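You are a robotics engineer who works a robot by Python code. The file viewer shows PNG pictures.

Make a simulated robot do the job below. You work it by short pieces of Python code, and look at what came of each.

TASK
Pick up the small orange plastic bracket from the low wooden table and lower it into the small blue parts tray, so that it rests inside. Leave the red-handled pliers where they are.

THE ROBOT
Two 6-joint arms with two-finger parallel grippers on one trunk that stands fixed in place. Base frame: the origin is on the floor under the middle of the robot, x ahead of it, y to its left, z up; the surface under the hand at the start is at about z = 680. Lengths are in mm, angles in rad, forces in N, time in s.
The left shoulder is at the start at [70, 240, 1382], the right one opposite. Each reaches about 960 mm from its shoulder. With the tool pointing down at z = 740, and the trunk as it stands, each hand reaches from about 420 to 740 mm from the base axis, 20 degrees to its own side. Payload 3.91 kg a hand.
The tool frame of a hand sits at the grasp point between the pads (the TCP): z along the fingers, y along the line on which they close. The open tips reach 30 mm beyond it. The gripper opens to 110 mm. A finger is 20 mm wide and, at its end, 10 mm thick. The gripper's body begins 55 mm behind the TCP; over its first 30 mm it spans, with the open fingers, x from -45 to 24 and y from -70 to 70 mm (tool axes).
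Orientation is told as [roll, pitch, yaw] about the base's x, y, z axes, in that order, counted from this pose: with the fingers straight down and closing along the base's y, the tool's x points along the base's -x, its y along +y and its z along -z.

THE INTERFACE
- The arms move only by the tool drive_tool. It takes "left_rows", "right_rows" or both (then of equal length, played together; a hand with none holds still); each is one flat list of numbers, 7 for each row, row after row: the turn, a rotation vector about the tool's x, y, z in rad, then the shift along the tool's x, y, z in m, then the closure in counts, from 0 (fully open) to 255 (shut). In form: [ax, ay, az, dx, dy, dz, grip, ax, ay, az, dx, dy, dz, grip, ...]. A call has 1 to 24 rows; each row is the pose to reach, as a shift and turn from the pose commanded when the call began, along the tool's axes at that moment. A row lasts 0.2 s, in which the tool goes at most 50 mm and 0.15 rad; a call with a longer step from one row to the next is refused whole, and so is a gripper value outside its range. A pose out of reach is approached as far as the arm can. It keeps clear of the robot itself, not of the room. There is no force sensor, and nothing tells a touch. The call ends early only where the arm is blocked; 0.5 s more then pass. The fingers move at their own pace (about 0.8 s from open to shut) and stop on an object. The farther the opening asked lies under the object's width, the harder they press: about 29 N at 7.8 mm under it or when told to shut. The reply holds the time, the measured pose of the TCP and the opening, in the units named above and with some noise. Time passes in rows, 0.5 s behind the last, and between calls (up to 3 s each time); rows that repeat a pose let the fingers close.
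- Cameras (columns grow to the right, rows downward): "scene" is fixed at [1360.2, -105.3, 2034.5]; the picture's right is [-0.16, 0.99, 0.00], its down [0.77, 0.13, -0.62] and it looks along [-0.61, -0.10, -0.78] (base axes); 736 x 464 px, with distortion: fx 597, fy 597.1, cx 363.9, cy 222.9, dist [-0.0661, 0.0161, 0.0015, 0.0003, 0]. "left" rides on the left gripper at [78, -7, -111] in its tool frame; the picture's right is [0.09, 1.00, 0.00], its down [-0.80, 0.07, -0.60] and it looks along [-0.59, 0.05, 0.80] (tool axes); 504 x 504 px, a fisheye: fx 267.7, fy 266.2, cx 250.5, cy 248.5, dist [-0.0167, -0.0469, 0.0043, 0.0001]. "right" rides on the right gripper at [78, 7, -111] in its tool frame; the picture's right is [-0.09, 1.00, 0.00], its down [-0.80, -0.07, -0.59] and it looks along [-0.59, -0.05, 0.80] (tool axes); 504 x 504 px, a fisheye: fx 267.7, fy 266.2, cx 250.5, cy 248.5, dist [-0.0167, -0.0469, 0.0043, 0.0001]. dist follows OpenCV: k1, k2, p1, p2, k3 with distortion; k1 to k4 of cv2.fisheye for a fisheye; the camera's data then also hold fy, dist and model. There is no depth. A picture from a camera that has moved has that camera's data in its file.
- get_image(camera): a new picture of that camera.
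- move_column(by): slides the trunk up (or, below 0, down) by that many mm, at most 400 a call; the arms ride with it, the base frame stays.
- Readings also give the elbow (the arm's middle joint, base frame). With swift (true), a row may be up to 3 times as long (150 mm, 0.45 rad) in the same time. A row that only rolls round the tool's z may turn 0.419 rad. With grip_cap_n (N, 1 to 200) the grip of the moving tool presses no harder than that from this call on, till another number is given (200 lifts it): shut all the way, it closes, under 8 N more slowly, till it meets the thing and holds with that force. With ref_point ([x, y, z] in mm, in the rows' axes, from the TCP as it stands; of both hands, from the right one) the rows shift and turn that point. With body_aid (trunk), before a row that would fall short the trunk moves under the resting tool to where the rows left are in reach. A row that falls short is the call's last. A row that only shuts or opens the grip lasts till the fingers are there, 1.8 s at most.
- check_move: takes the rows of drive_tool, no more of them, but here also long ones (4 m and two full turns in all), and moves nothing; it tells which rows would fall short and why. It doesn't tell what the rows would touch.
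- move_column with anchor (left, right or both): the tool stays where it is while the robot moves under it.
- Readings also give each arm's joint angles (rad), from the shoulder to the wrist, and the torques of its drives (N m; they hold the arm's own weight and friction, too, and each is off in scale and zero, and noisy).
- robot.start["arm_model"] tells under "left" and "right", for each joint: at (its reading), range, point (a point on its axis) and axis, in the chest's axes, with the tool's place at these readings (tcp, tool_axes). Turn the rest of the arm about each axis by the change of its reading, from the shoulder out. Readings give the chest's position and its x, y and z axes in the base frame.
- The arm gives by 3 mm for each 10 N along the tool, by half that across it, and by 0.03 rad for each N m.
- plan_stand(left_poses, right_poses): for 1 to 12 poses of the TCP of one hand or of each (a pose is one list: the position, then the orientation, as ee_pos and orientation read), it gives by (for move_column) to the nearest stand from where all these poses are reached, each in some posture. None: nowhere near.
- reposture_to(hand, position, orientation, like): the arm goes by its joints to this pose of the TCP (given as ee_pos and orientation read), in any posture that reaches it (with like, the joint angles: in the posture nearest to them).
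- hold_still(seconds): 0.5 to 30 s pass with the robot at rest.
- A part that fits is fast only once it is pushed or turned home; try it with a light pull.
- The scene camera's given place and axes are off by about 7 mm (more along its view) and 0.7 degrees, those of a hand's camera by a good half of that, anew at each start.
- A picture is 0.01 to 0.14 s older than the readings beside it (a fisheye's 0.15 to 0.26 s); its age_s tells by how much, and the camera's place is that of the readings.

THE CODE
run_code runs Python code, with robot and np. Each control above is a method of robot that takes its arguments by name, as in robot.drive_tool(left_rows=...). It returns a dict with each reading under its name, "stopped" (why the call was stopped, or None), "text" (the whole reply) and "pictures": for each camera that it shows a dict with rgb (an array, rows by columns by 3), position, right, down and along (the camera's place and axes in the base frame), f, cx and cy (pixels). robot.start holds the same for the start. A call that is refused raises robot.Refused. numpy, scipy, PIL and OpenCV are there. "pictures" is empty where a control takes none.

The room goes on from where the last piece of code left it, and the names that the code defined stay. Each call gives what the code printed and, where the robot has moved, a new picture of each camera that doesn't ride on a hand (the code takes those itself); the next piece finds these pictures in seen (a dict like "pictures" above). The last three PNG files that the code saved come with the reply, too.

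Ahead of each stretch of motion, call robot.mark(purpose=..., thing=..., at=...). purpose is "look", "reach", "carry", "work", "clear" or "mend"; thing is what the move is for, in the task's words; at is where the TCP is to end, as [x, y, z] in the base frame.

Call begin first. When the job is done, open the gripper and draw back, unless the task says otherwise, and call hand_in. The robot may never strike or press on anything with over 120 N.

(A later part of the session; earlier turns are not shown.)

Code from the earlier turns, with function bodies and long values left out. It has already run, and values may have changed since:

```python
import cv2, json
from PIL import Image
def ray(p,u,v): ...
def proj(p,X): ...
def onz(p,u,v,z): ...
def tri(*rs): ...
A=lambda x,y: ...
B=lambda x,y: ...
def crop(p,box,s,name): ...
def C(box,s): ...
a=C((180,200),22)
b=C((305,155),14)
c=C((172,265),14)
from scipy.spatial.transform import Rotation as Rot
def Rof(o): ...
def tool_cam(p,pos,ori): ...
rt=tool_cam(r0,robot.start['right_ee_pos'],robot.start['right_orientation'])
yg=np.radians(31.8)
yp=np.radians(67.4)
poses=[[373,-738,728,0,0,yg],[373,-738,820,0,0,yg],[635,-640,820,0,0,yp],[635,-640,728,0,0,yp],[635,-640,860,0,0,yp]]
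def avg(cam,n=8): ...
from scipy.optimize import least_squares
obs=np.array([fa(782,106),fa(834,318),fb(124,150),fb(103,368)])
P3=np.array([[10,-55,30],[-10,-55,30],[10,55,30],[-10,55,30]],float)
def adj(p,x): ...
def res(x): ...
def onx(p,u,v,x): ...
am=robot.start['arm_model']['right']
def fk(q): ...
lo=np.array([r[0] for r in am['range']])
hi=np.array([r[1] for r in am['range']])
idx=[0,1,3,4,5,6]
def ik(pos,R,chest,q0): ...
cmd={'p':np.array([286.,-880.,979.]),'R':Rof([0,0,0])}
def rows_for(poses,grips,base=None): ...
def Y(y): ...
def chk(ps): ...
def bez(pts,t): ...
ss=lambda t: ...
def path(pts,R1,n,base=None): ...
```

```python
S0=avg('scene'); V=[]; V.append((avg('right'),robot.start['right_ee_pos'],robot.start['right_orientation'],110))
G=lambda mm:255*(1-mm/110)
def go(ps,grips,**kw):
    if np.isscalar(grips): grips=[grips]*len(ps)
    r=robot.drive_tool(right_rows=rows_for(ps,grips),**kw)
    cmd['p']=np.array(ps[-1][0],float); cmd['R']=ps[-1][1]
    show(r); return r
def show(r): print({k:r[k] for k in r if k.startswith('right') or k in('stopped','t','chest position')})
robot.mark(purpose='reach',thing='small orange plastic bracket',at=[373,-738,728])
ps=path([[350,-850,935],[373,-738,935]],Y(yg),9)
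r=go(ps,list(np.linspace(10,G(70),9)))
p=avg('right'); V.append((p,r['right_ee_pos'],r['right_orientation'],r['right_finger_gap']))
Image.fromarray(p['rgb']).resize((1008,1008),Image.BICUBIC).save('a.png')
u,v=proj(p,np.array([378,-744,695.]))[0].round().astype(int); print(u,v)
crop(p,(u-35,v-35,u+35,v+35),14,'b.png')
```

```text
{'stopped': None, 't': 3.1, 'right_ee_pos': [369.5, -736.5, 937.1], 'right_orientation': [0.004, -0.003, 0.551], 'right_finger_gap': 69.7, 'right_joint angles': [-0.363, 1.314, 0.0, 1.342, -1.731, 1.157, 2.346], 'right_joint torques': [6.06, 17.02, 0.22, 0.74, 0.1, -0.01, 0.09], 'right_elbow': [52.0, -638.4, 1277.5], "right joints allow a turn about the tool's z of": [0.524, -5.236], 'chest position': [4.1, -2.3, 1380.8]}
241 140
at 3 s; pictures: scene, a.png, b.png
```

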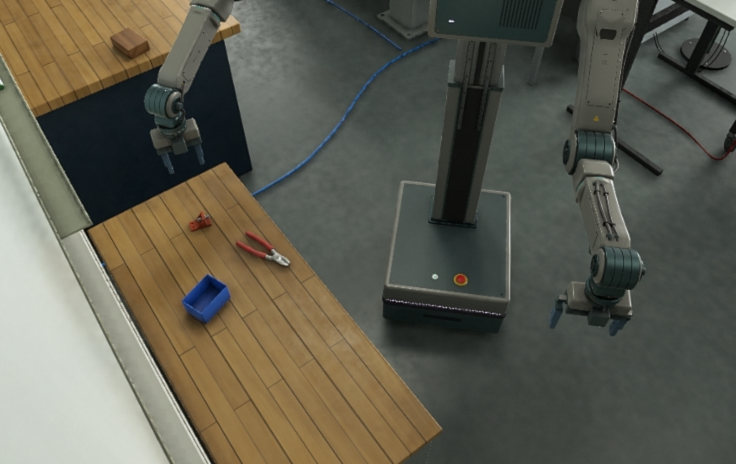

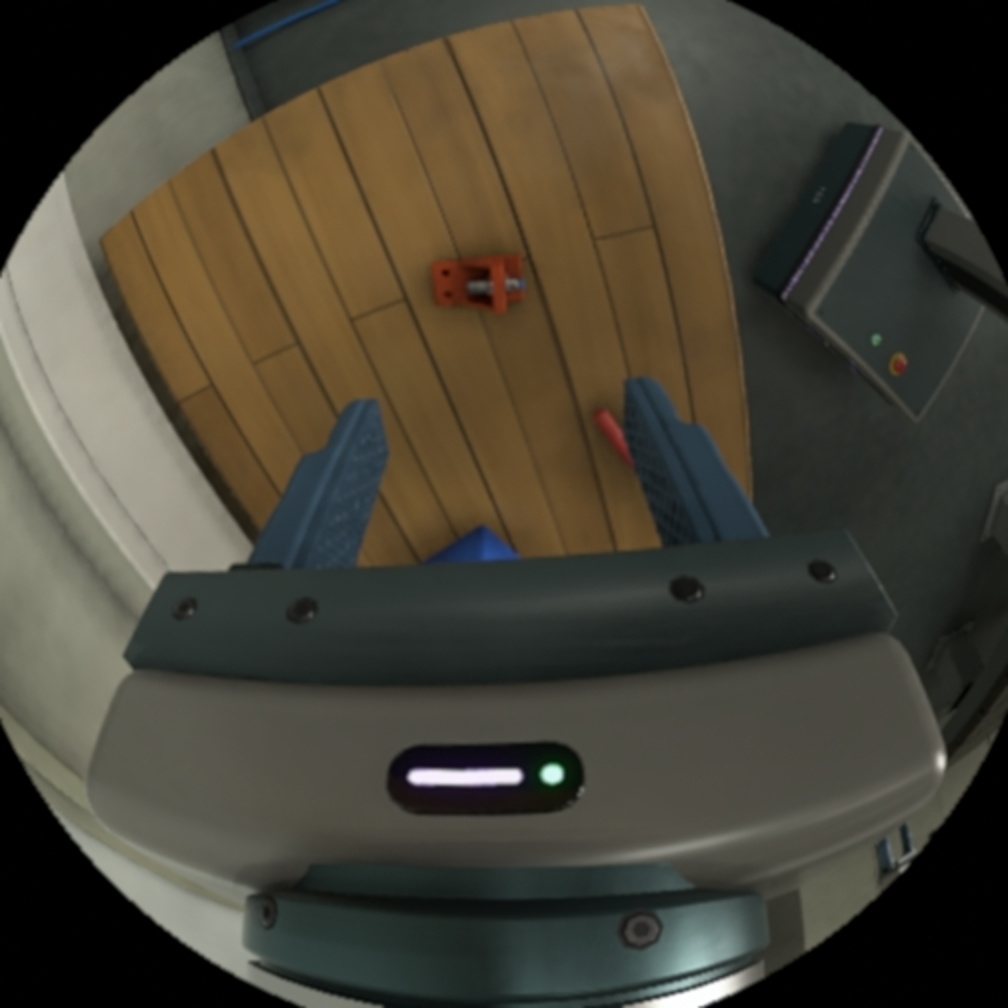

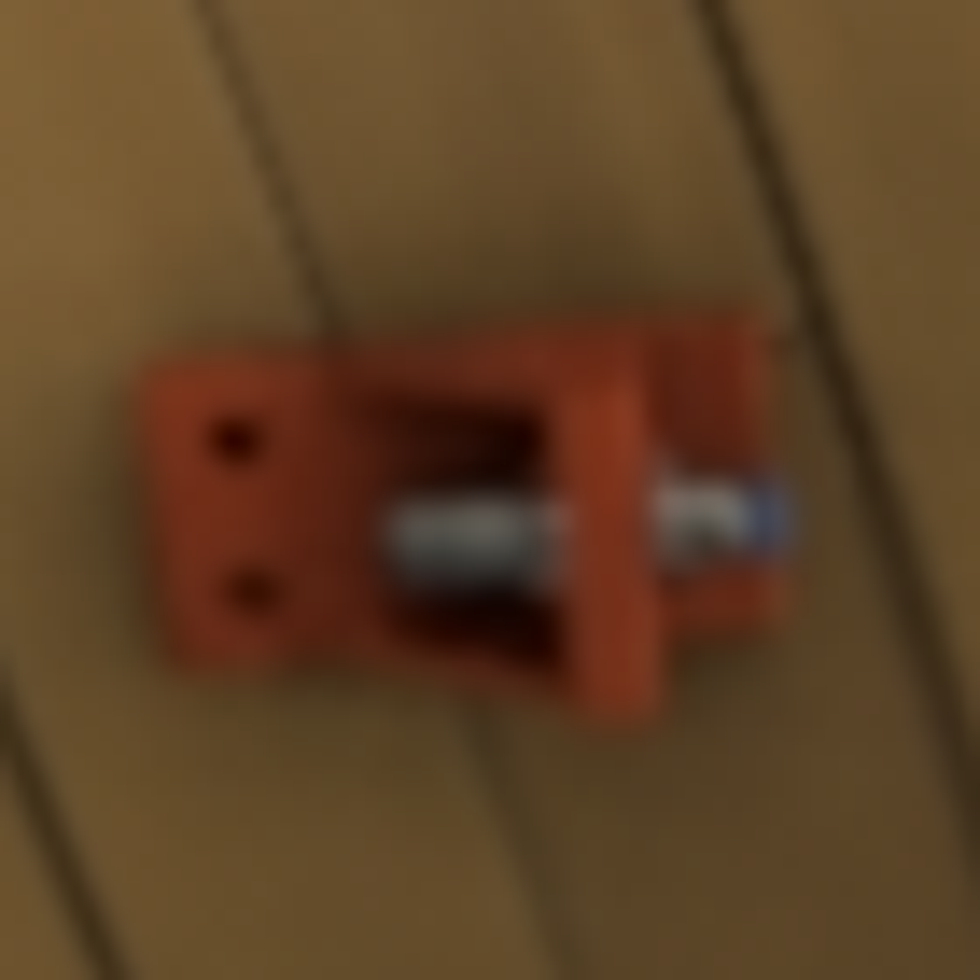

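```python
rr=robot.get_image(camera='right'); print(rr['text']); print(p['position'], rr['pictures']['right']['position'])
S1=avg('scene')
r=robot.move_column(by=-160); show(r); cmd['p']=cmd['p']+[0,0,-160]
p=avg('right'); V.append((p,r['right_ee_pos'],r['right_orientation'],r['right_finger_gap'])); print(p['position'])
Image.fromarray(p['rgb']).resize((1008,1008),Image.BICUBIC).save('a.png')
u,v=proj(p,np.array([378,-744,695.]))[0].round().astype(int); print(u,v)
crop(p,(u-55,v-55,u+55,v+55),9,'b.png')
S2=avg('scene')
crop(S2,(160,160,240,240),12,'c.png')
```

```text
taken
[ 298.7 -771.1 1048.1] [ 298.7 -771.1 1048.1]
{'stopped': None, 't': 5.8, 'right_ee_pos': [369.8, -736.5, 777.5], 'right_orientation': [0.004, -0.003, 0.55], 'right_finger_gap': 69.7, 'right_joint angles': [-0.358, 1.311, 0.0, 1.34, -1.733, 1.161, 2.344], 'right_joint torques': [7.51, 15.86, -0.2, 0.61, -0.19, 0.21, 0.04], 'right_elbow': [53.0, -632.5, 1116.7], 'chest position': [2.8, -1.7, 1221.8]}
[ 298.8375 -771.1375  888.5625]
235 186
at 6 s; pictures: scene, a.png, b.png, c.png
```

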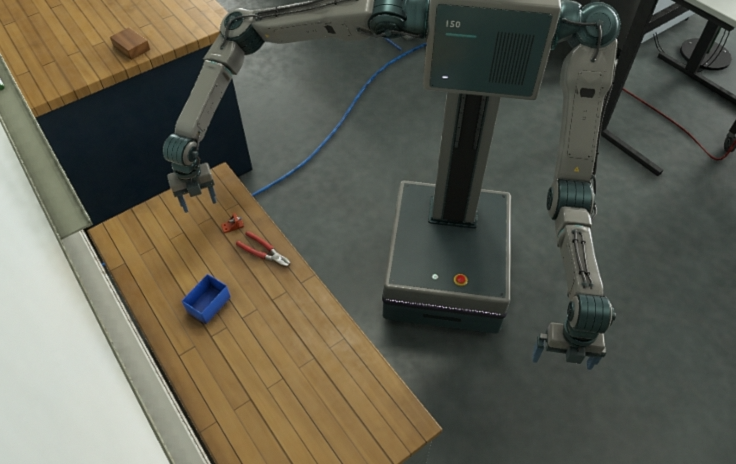

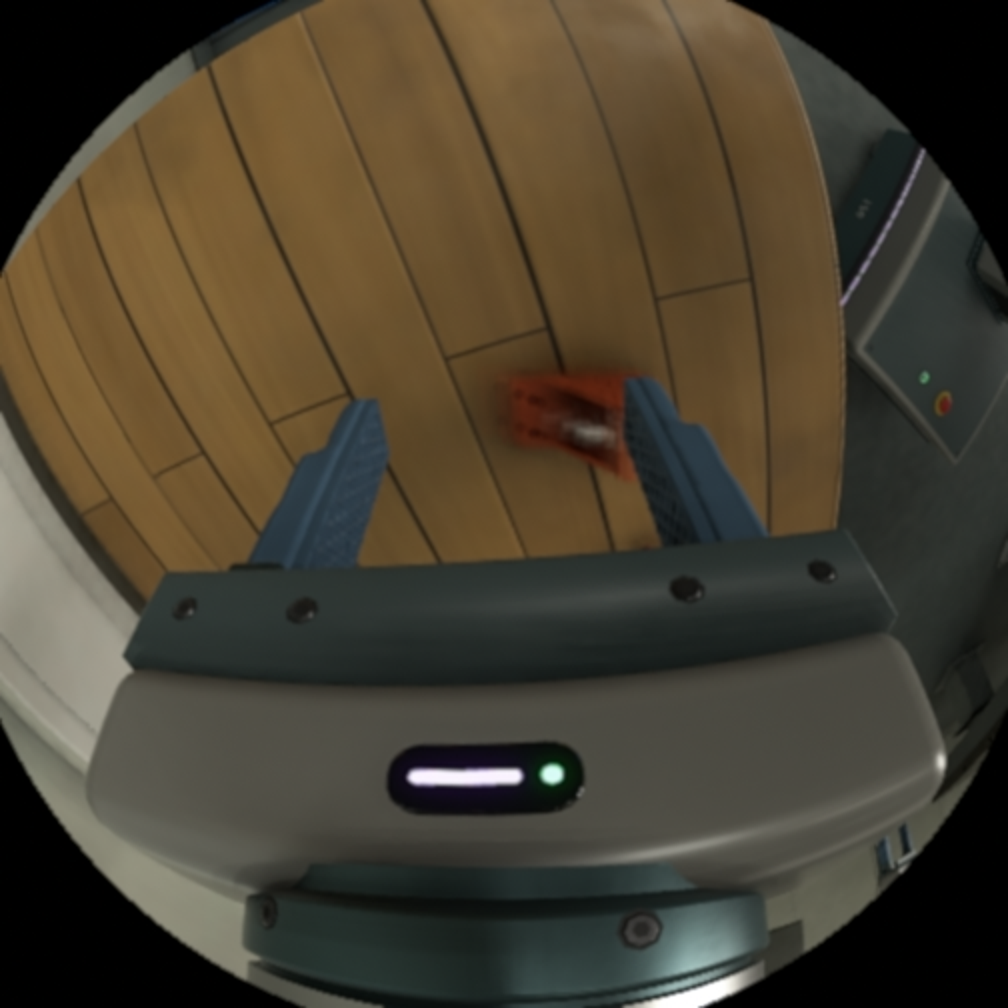

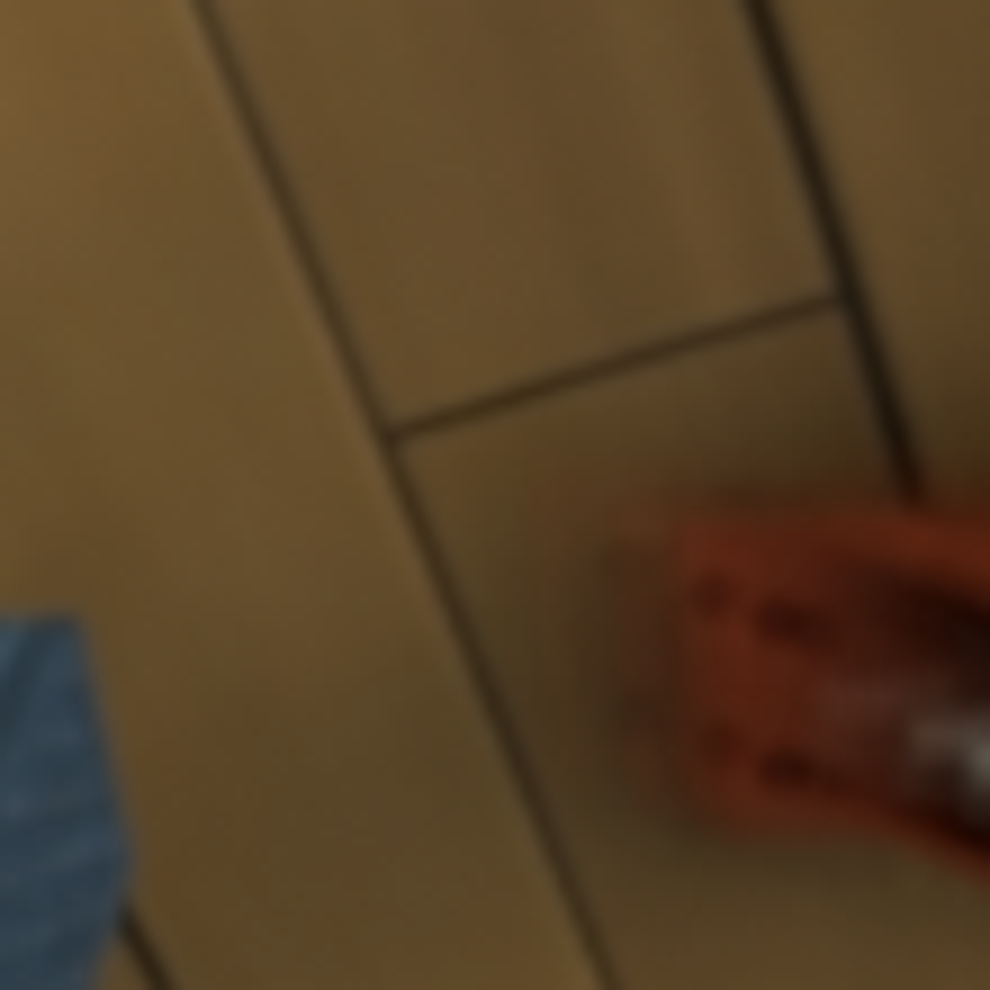

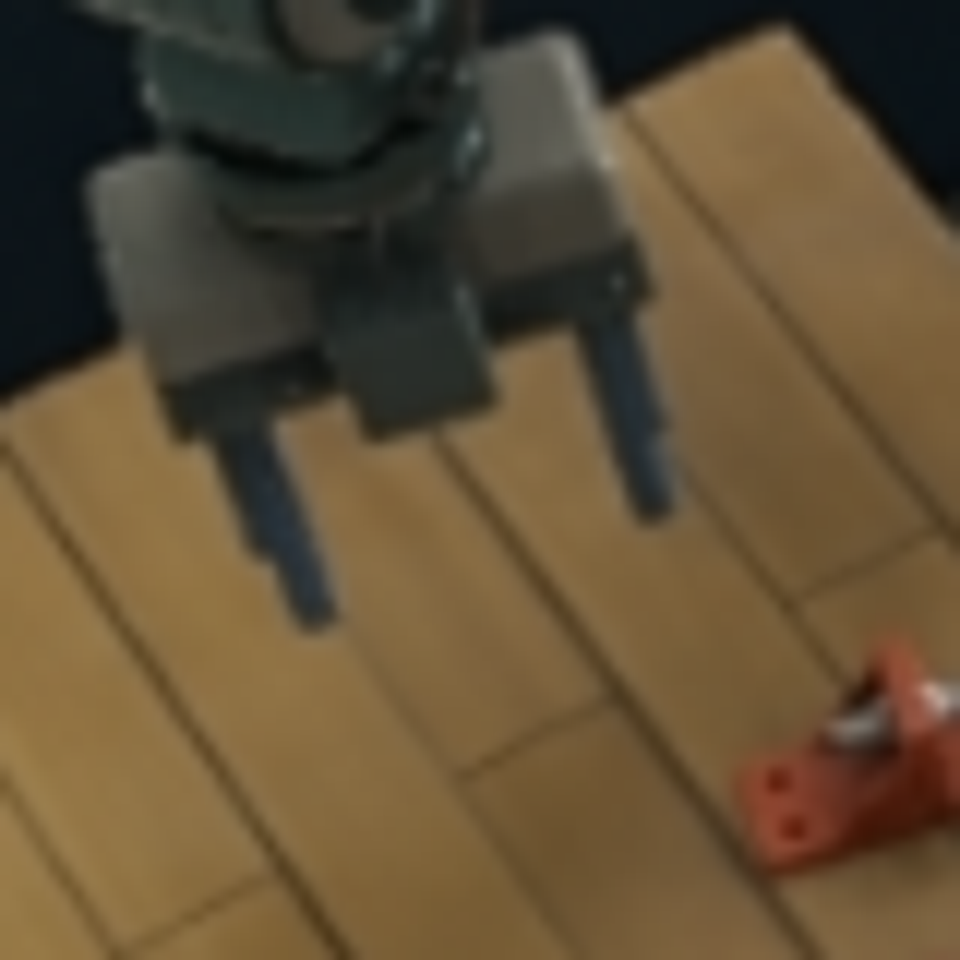

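```python
def orange_c(p):
    a=p['rgb'].astype(int); m=(a[...,0]>1.9*a[...,1])&(a[...,0]>70); m[:200]=0; m[234:]=0; m[:,:170]=0; m[:,246:]=0
    ys,xs=np.nonzero(m); return xs.mean().round(2),ys.mean().round(2),len(xs)
print(orange_c(S1),orange_c(S2),orange_c(seen['scene']))
for i in range(3):
    q=robot.get_image(camera='scene'); print(q.get('t'),orange_c(q['pictures']['scene']))
S3=avg('scene'); p=avg('right'); V[2]=(p,)+V[2][1:]
Image.fromarray(p['rgb']).resize((1008,1008),Image.BICUBIC).save('a.png')
crop(S3,(210,200,300,275),11,'b.png')
crop(S3,(213,203,255,245),22,'c.png')
```

```text
(np.float64(198.84), np.float64(223.01), 128) (np.float64(231.61), np.float64(225.5), 125) (np.float64(231.54), np.float64(225.49), 124)
None (np.float64(231.35), np.float64(225.58), 124)
None (np.float64(231.63), np.float64(225.5), 126)
None (np.float64(231.48), np.float64(225.51), 126)
at 6 s; pictures: a.png, b.png, c.png
```

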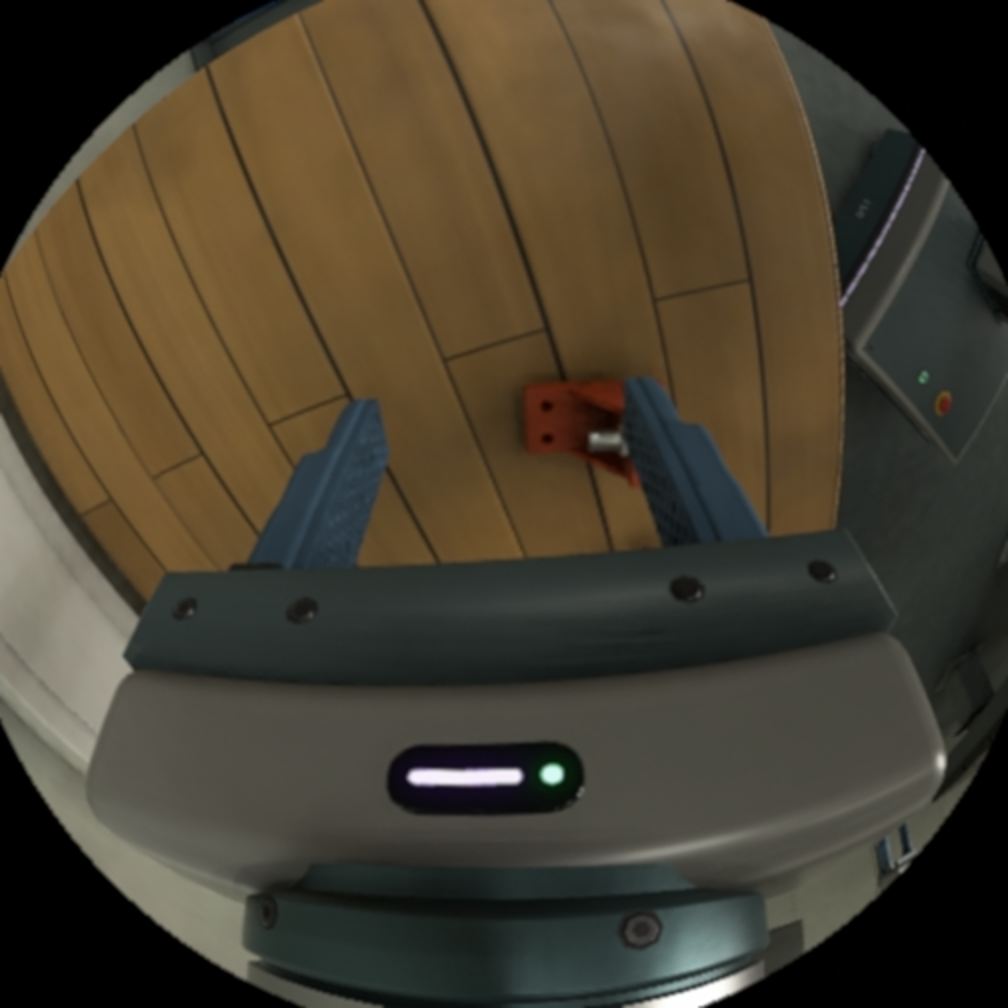

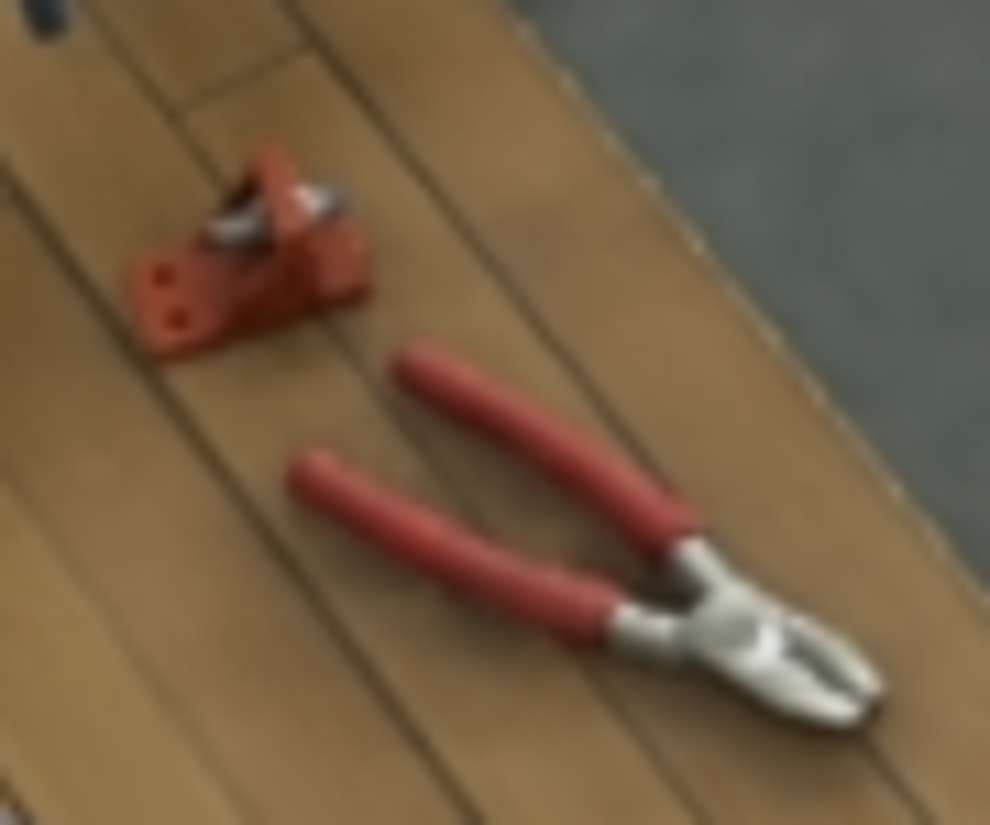

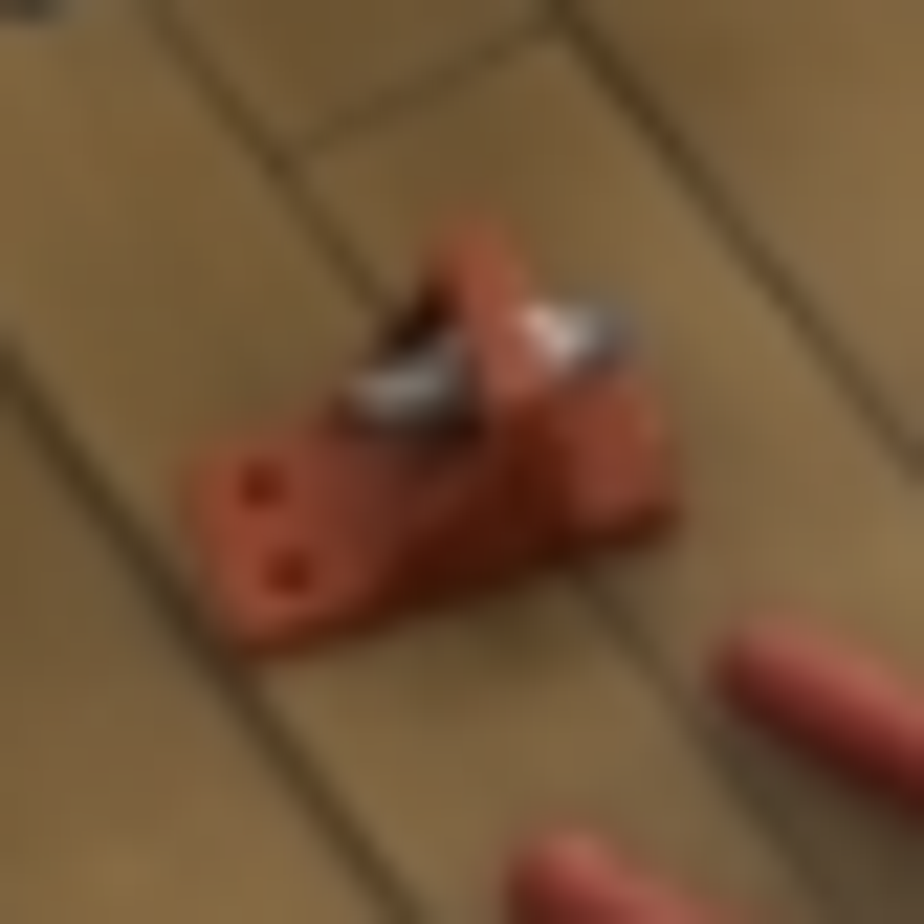

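```python
def ortho(p,c,half,res,z,yaw=0):
    g=np.arange(-half,half,res)+res/2; U,W=np.meshgrid(g,g)
    ex=np.array([np.cos(yaw),np.sin(yaw),0]); ey=np.array([-np.sin(yaw),np.cos(yaw),0])
    X=np.array([c[0],c[1],z])+W.reshape(-1,1)*ex+U.reshape(-1,1)*ey   # right = +y', down = +x'
    uv=proj(p,X).reshape(len(g),len(g),2).astype(np.float32)
    return cv2.remap(p['rgb'],uv[...,0],uv[...,1],cv2.INTER_CUBIC)
s2=C((160,160),12)
F={'J1':[B(742,296),B(596,239),B(656,300),A(398,183)],
'J2':[B(771,268),B(652,227),B(749,280),A(468,146)],
'J3':[B(595,436),B(354,319),B(271,425),A(64,359)],
'J4':[B(627,405),B(403,300),B(347,396),A(135,318)],
'J5':[None,None,B(445,360),s2(465,778)],
'J6':[None,None,B(545,329),s2(615,700)],
'J7':[B(525,498),B(254,364),B(157,478),None],
'J8':[B(555,470),B(299,345),B(202,456),None],
'K':[B(662,76),B(643,5),None,s2(788,22)]}
def handcam(p,pos,ori,x):
    R=Rof(ori); q=dict(p); Rm=Rot.from_rotvec(R@x[3:6]).as_matrix(); q['position']=p['position']+R@x[:3]
    for k in('right','down','along'): q[k]=Rm@p[k]
    return q
names=list(F)
X0=np.array([onz(V[1][0],*F[n][1],680)[:2] if F[n][1] else onz(V[2][0],*F[n][2],680)[:2] for n in names])
# finger tips as seen by the scene camera
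tipsS=[(s2(315,622),V[2],-39.8),(s2(655,512),V[2],39.8),(C((95,70),10)(255,570),V[0],-60),(C((95,70),10)(678,612),V[0],60)]
def cams(x): return [handcam(v[0],v[1],v[2],x[:6]) for v in V[:3]]+[adj(S3,x[6:12])]
def res(x):
    cs=cams(x); out=[x[:3]/3,x[3:6]/0.005,x[6:9]/6,x[9:12]/0.008,[(x[12]-680)/5]]
    for i,n in enumerate(names):
        X=np.r_[x[13+2*i:15+2*i],x[12]]
        for c_,o in zip(cs,F[n]):
            if o is not None: out.append((proj(c_,X)[0]-o)/0.5)
    out.append(((proj(adj(rt,x[:6]),P3)-obs)/1.2).ravel())
    for o,v,y in tipsS: out.append((proj(cs[3],np.array(v[1])+Rof(v[2])@[0,y,28])[0]-o)/1.0)
    return np.concatenate(out)
s=least_squares(res,np.r_[np.zeros(12),680,X0.ravel()],x_scale='jac'); xc=s.x
np.set_printoptions(suppress=True,linewidth=160)
print(xc[:13].round(4)); print(res(xc).round(1))
cs=cams(xc); zt=xc[12]
Image.fromarray(np.vstack([np.hstack([ortho(c_,(380,-720),120,.5,zt,yg) for c_ in cs[:2]]),np.hstack([ortho(c_,(380,-720),120,.5,zt,yg) for c_ in cs[2:]])])).save('a.png')
crop(V[2][0],(250,175,340,265),11,'b.png')
```

```text
[ -5.3368   0.7388  -0.1566   0.0013  -0.001   -0.0045  -2.7984   1.5086   1.7683  -0.0045  -0.0064  -0.0098 680.849 ]
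[-1.8  0.2 -0.1  0.3 -0.2 -0.9 -0.5  0.3  0.3 -0.6 -0.8 -1.2  0.2 -1.3  1.2 -2.2  0.7  2.4 -0.5 -0.6  0.2  1.9 -1.5 -1.2 -0.3 -0.7  0.4  0.9 -0.4 -1.1  0.1
 -1.7  0.7  2.1 -0.6 -0.6  0.3 -0.   0.3  0.3 -0.2 -0.6 -0.1  1.8  0.3  0.4 -0.2 -1.1  0.8 -0.1 -0.   0.3 -0.   1.8  1.1  1.2 -0.5 -1.9 -0.2  1.8  1.4 -1.8
 -1.   0.7 -0.4  2.3 -1.9 -1.9  0.1 -0.5  1.   1.  -0.3  2.1  0.5 -2.   0.4 -2.   1.9 -0.6 -1.5 -1.4 -0.9  1.1 -0.8  0.5 -0.9]
at 6 s; pictures: a.png, b.png
```

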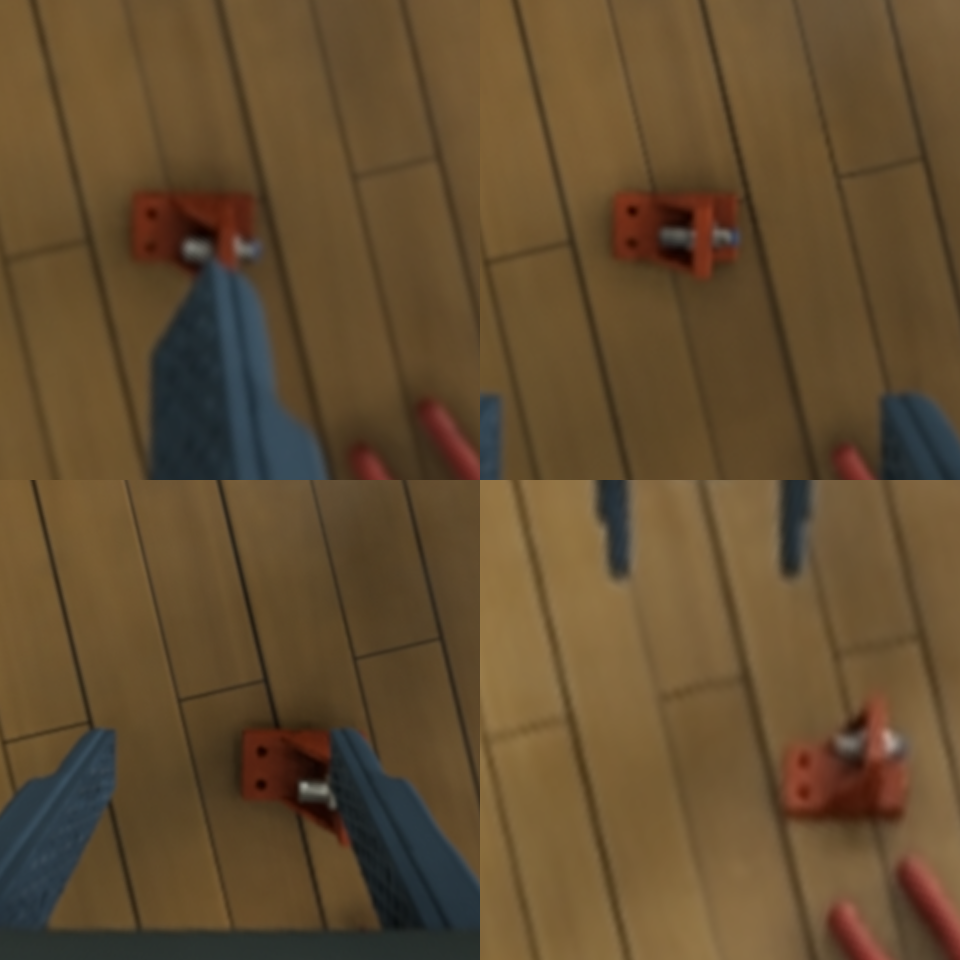

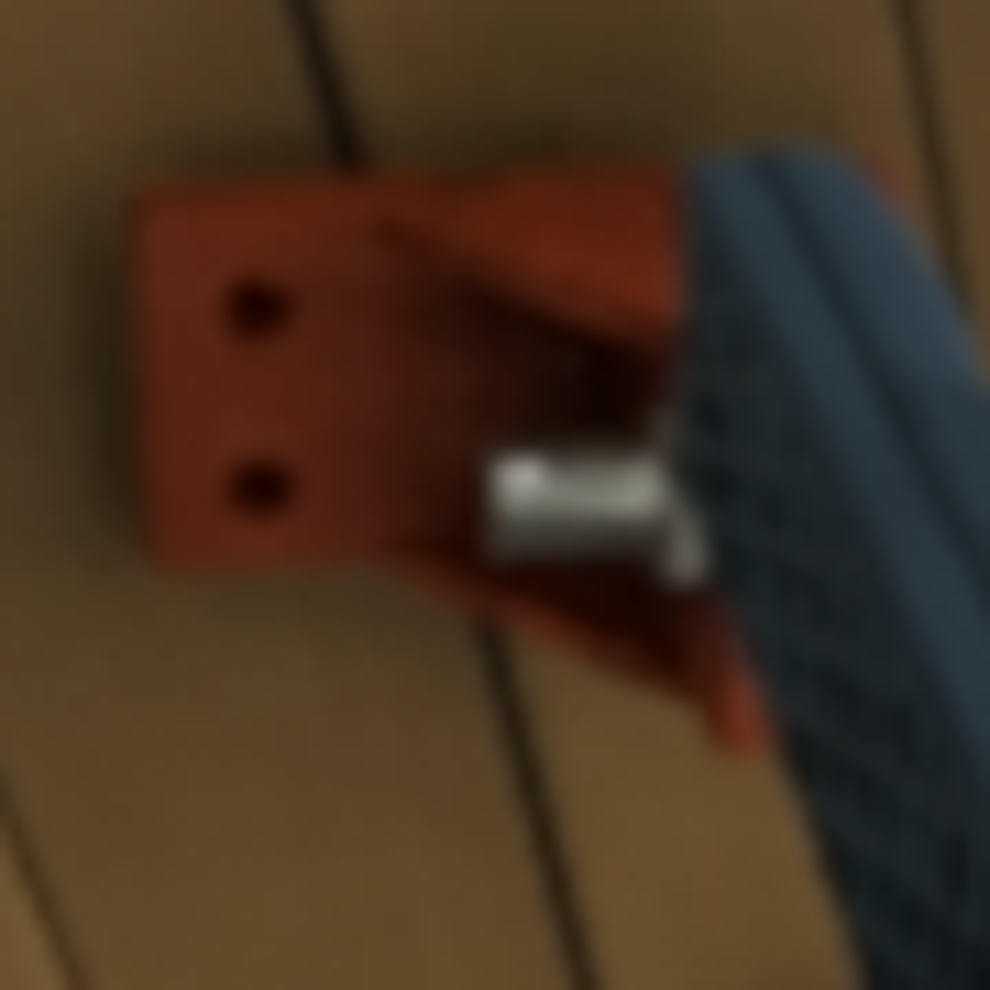

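```python
v2=C((250,175),11); s3=C((213,203),22); v1=C((206,105),14); v0=b; s0=a
ex=np.array([np.cos(yg),np.sin(yg),0]); ey=np.array([-np.sin(yg),np.cos(yg),0])
def loc(t,o=(380,-720,zt)): X=t[0]-np.array(o); return np.array([X@ex,X@ey,X[2]]).round(1),[float(e) for e in t[1]]
c0,c1,c2,cS=cs
print('NEW')
for n,q2,qs in [('hole far',(258,308),(262,485)),('hole near',(261,488),(287,572)),('boltL end',(490,503),(352,405)),('top nearL',(735,757),(495,402)),('base nearL',(152,572),(240,640))]:
    t=tri(ray(c2,*v2(*q2)),ray(cS,*s3(*qs))); print(n,t[0],loc(t))
print('OLD')
for n,q0,q1,qs in [('hole far',(282,447),(235,440),(265,512)),('hole near',(342,552),(250,592),(297,598)),('boltL end',(452,488),(388,540),(372,440)),('boltR end',(720,342),(792,516),(650,350)),('top near mid',(635,460),(620,722),(525,435)),('top far mid',(535,270),(600,375),(475,258)),('base nearL',(305,630),(172,672),(248,668)),('base nearR',None,(785,622),(688,530))]:
    rs=[ray(c1,*v1(*q1)),ray(cS,*s0(*qs))]+([ray(c0,*v0(*q0))] if q0 else [])
    t=tri(*rs); print(n,t[0],loc(t))
print('tray')
for q in [(475,825),(820,450),(215,665)]: print(onz(cS,*c(*q),zt).round(1))
print('corner',tri(ray(cS,*c(497,127)),ray(c1,*B(482,526))))
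for z in (730,735,740):
    T=np.array([onz(cS,*c(*q),z) for q in [(412,680),(765,287),(497,127),(140,507)]]); print(T.round(1).tolist(),np.linalg.norm(T-np.roll(T,1,0),axis=1).round(1))
Image.fromarray(ortho(cS,(637,-645),70,.15,735,np.radians(-22.6))).save('a.png')
```

```text
NEW
hole far [ 381.1 -687.8  676.7] (array([17.9, 26.8, -4.1]), [15.5, 15.5])
hole near [ 395.3 -679.7  677.9] (array([34.2, 26.2, -2.9]), [15.4, 15.4])
boltL end [ 380.4 -670.5  695.2] (array([26.4, 41.9, 14.4]), [14.3, 14.3])
top nearL [ 386.2 -646.2  706.5] (array([44.2, 59.5, 25.7]), [13.8, 13.8])
base nearL [ 406.6 -683.3  677.8] (array([41.9, 17.2, -3. ]), [15.9, 15.9])
OLD
hole far [ 388.9 -766.   688.8] (array([-16.7, -43.8,   8. ]), [1.1, 0.8, 0.4])
hole near [ 402.5 -757.6  689.2] (array([ -0.7, -43.8,   8.4]), [0.7, 0.2, 0.6])
boltL end [ 387.5 -748.9  705. ] (array([ -8.9, -28.5,  24.2]), [0.9, 0.4, 1.0])
boltR end [ 368.6 -717.   706.2] (array([-8.1,  8.6, 25.4]), [1.0, 0.6, 1.3])
top near mid [ 387.9 -725.3  709.4] (array([ 3.9, -8.7, 28.6]), [6.6, 1.8, 5.9])
top far mid [ 360.8 -741.1  710.7] (array([-27.4,  -7.8,  29.9]), [4.0, 1.3, 3.3])
base nearL [ 413.7 -761.1  687.7] (array([  7. , -52.7,   6.9]), [0.7, 0.3, 0.8])
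base nearR [ 382.8 -709.6  688.6] (array([7.9, 7.4, 7.8]), [0.9, 0.9])
tray
[ 693.5 -626.7  680.8]
[ 606.4 -586.7  680.8]
[ 668.9 -685.4  680.8]
corner (array([ 562. , -655.9,  709.7]), [np.float64(2.6), np.float64(2.6)])
[[691.2, -628.1, 730.0], [601.5, -589.4, 730.0], [575.3, -649.8, 730.0], [664.6, -688.8, 730.0]] [66.3 97.7 65.9 97.5]
[[693.8, -626.1, 735.0], [604.4, -587.5, 735.0], [578.3, -647.7, 735.0], [667.3, -686.6, 735.0]] [66.1 97.3 65.6 97.2]
[[696.3, -624.1, 740.0], [607.3, -585.7, 740.0], [581.2, -645.6, 740.0], [669.9, -684.4, 740.0]] [65.8 97.  65.4 96.8]
at 6 s; pictures: a.png
```

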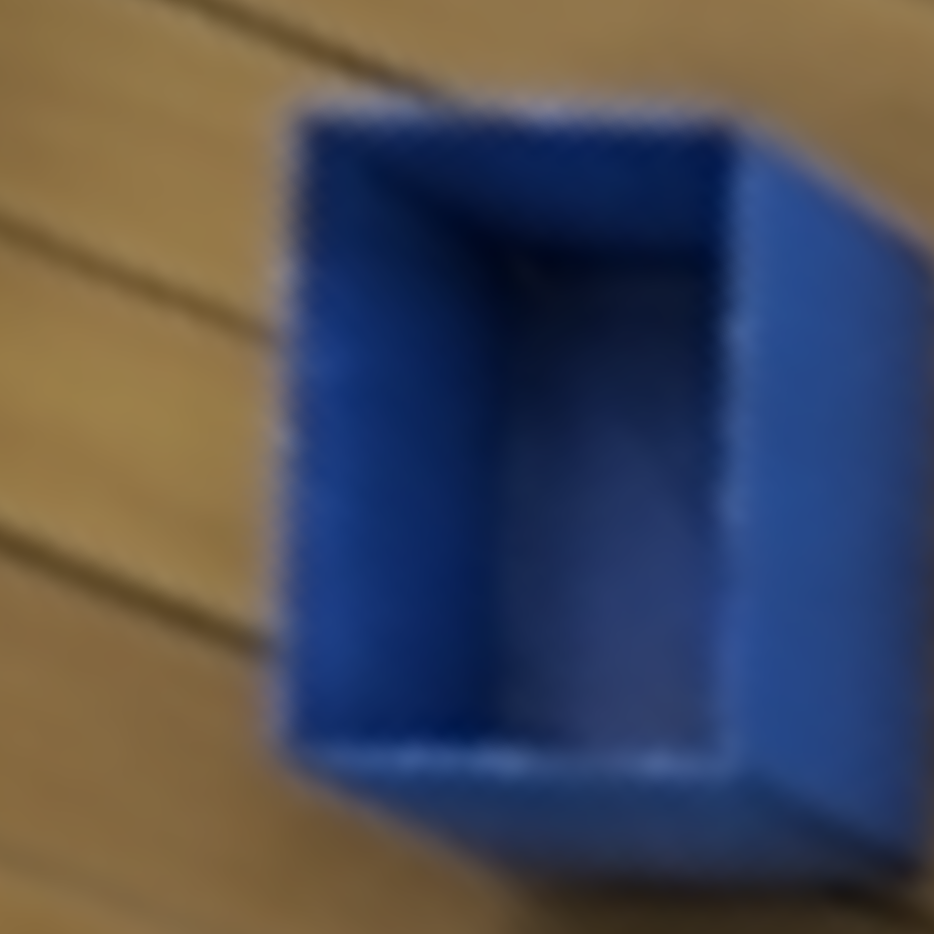

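```python
out=[]
for i in range(2):
    pr=robot.get_image(camera='right'); ps_=robot.get_image(camera='scene')
    print({k:v for k,v in pr.items() if k!='pictures'})
    pr=pr['pictures']['right']; ps_=ps_['pictures']['scene']; print(pr['age_s'],ps_['age_s'],pr['position'],orange_c(ps_))
    out.append(np.hstack([ortho(handcam(pr,V[2][1],V[2][2],xc[:6]),(380,-700),120,.5,zt+7,yg),ortho(adj(ps_,xc[6:12]),(380,-700),120,.5,zt+7,yg)]))
Image.fromarray(np.vstack(out)).save('a.png')
```

```text
{'stopped': None, 'text': 'taken', 'taken': ''}
0.241 0.018 [ 299.1 -771.3  888.3] (np.float64(231.63), np.float64(225.55), 127)
{'stopped': None, 'text': 'taken', 'taken': ''}
0.241 0.018 [ 299.1 -771.3  888.3] (np.float64(231.64), np.float64(225.52), 126)
at 6 s; pictures: a.png
```

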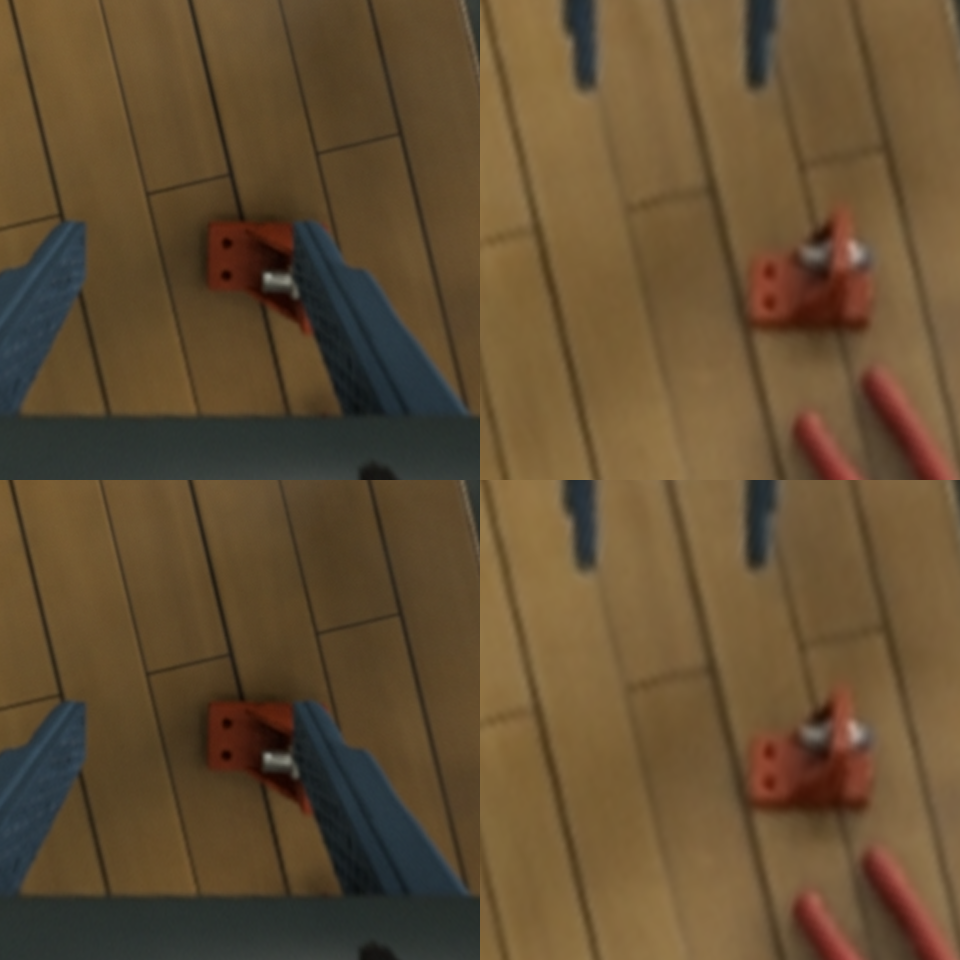

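```python
r=robot.hold_still(seconds=0.5); show(r)
pr=avg('right',4); S4=avg('scene',6); print(orange_c(S4))
V.append((pr,r['right_ee_pos'],r['right_orientation'],r['right_finger_gap']))
c3=handcam(pr,V[3][1],V[3][2],xc[:6]); cS=adj(S4,xc[6:12])
Image.fromarray(np.hstack([ortho(c3,(380,-660),60,.2,zt+7,yg),ortho(cS,(380,-660),60,.2,zt+7,yg)])).save('a.png')
Image.fromarray(pr['rgb']).resize((1008,1008),Image.BICUBIC).save('b.png')
```

```text
{'stopped': None, 't': 6.5, 'right_ee_pos': [370.0, -736.6, 777.1], 'right_orientation': [0.006, -0.003, 0.55], 'right_finger_gap': 69.7, 'right_joint angles': [-0.358, 1.311, 0.0, 1.34, -1.735, 1.161, 2.344], 'right_joint torques': [7.41, 16.42, 0.23, 0.93, -0.13, 0.19, -0.08], 'right_elbow': [53.0, -632.5, 1116.7], 'chest position': [3.1, -1.9, 1221.7]}
(np.float64(231.22), np.float64(225.61), 125)
at 6 s; pictures: scene, a.png, b.png
```

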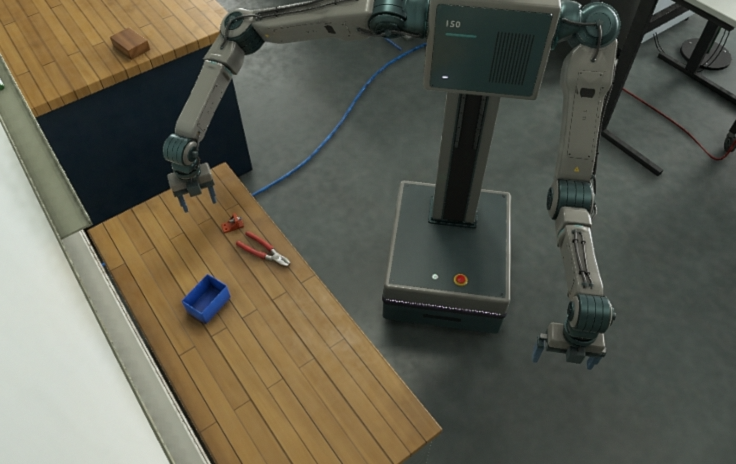

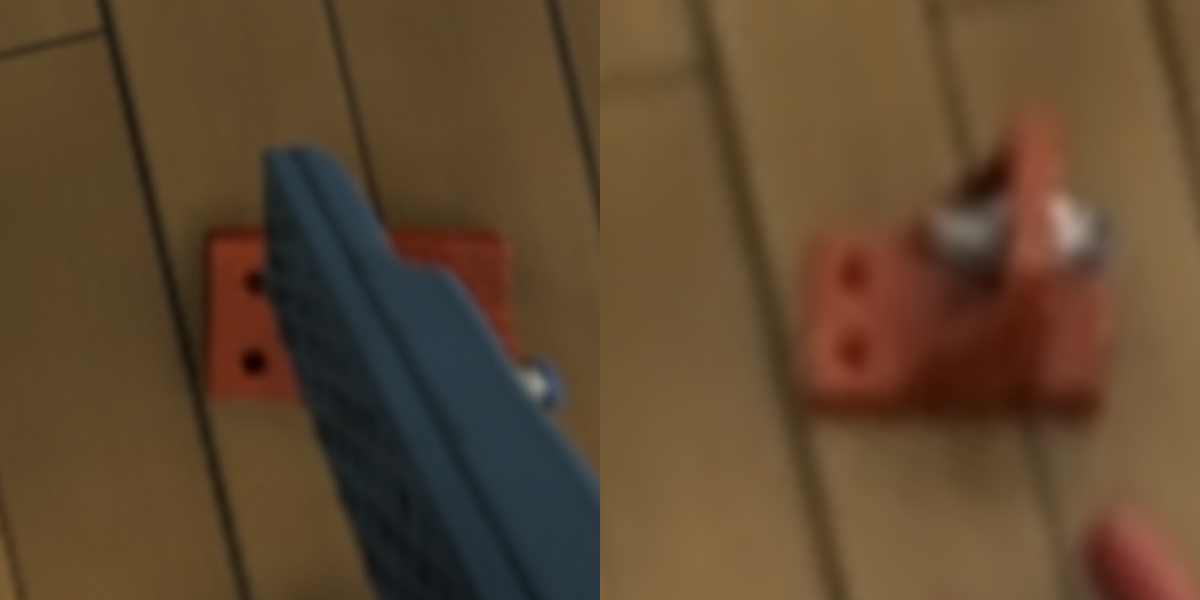

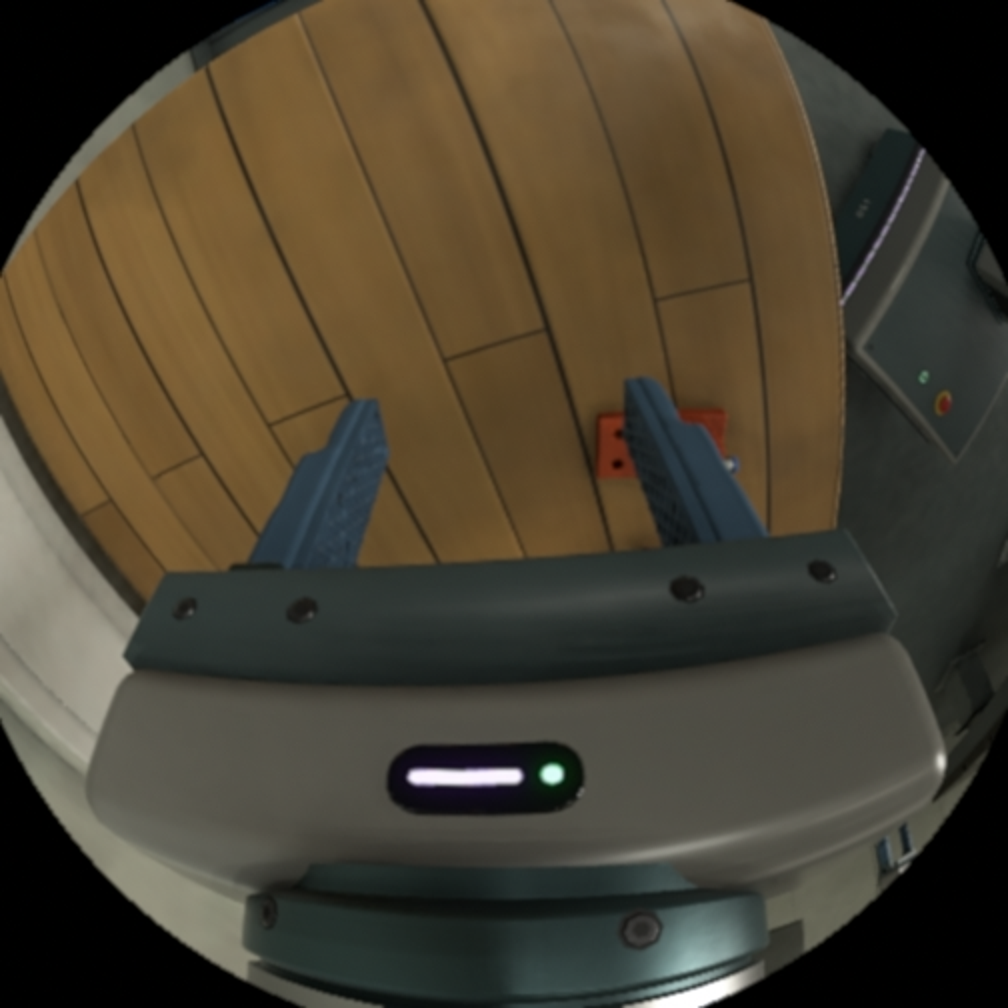

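```python
def frame(c,yaw): return np.array([c[0],c[1],zt]),np.array([[np.cos(yaw),np.sin(yaw),0],[-np.sin(yaw),np.cos(yaw),0],[0,0,1]])
def box(x0,x1,y0,y1,z0,z1):
    P=np.array([[x,y,z] for x in(x0,x1) for y in(y0,y1) for z in(z0,z1)],float)
    return [(P[i],P[j]) for i in range(8) for j in range(i) if bin(i^j).count('1')==1]
def brk(H=37,W=16.5):
    E=box(-W,W,0,60,0,7)+box(-W,W,41.5,48.5,7,H)
    for sx in(-13,13): E.append((np.array([sx,18,7.]),np.array([sx,41.5,H-5.])))
    for y in(24.2,61.3):
        an=np.linspace(0,2*np.pi,9); P=np.c_[4*np.cos(an),np.full(9,y),24.5+4*np.sin(an)]; E+=list(zip(P[:-1],P[1:]))
    return E
def overlay(cam,E,o,M,half,size=480,col=(0,255,0)):
    allp=np.array([q for e in E for q in e])@M+o; u,v=proj(cam,allp.mean(0))[0].round().astype(int)
    s=size/(2*half); im=np.array(Image.fromarray(cam['rgb'][v-half:v+half,u-half:u+half]).resize((size,size),Image.BICUBIC))
    im=(255*(im/255.)**0.7).astype(np.uint8)
    for e in E:
        uv=(proj(cam,np.array(e)@M+o)-[u-half,v-half]+.5)*s-.5
        cv2.line(im,tuple(map(int,uv[0].round())),tuple(map(int,uv[1].round())),col,1,cv2.LINE_AA)
    return im
oOld=np.array([380,-720,0])-8.7*ex-52.7*ey
h1,h2=onz(c2,*v2(258,308),zt+7),onz(c2,*v2(261,488),zt+7); d=h2-h1; y2=np.arctan2(d[1],d[0]); print(np.degrees(y2),np.linalg.norm(d))
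o2=(h1+h2)/2-9*np.array([-np.sin(y2),np.cos(y2),0])
oN=np.array([380,-660,0])+4.2*ex-18.4*ey
E=brk()
ims=[overlay(c0,E,*frame(oOld,yg),25),overlay(c1,E,*frame(oOld,yg),30),overlay(adj(S0,xc[6:12]),E,*frame(oOld,yg),18),overlay(c2,E,*frame(o2,y2),45),overlay(c3,E,*frame(oN,yg),45),overlay(cS,E,*frame(oN,yg),18)]
Image.fromarray(np.vstack([np.hstack(ims[:3]),np.hstack(ims[3:])])).save('a.png')
ty=np.radians(-22.8); oT=np.array([636,-637,0])
Image.fromarray(overlay(cS,box(-49,49,-33.8,33.8,0,54),*frame(oT,ty),32,960)).save('b.png')
```

```text
30.199646749946503 16.087319292662546
at 6 s; pictures: a.png, b.png
```

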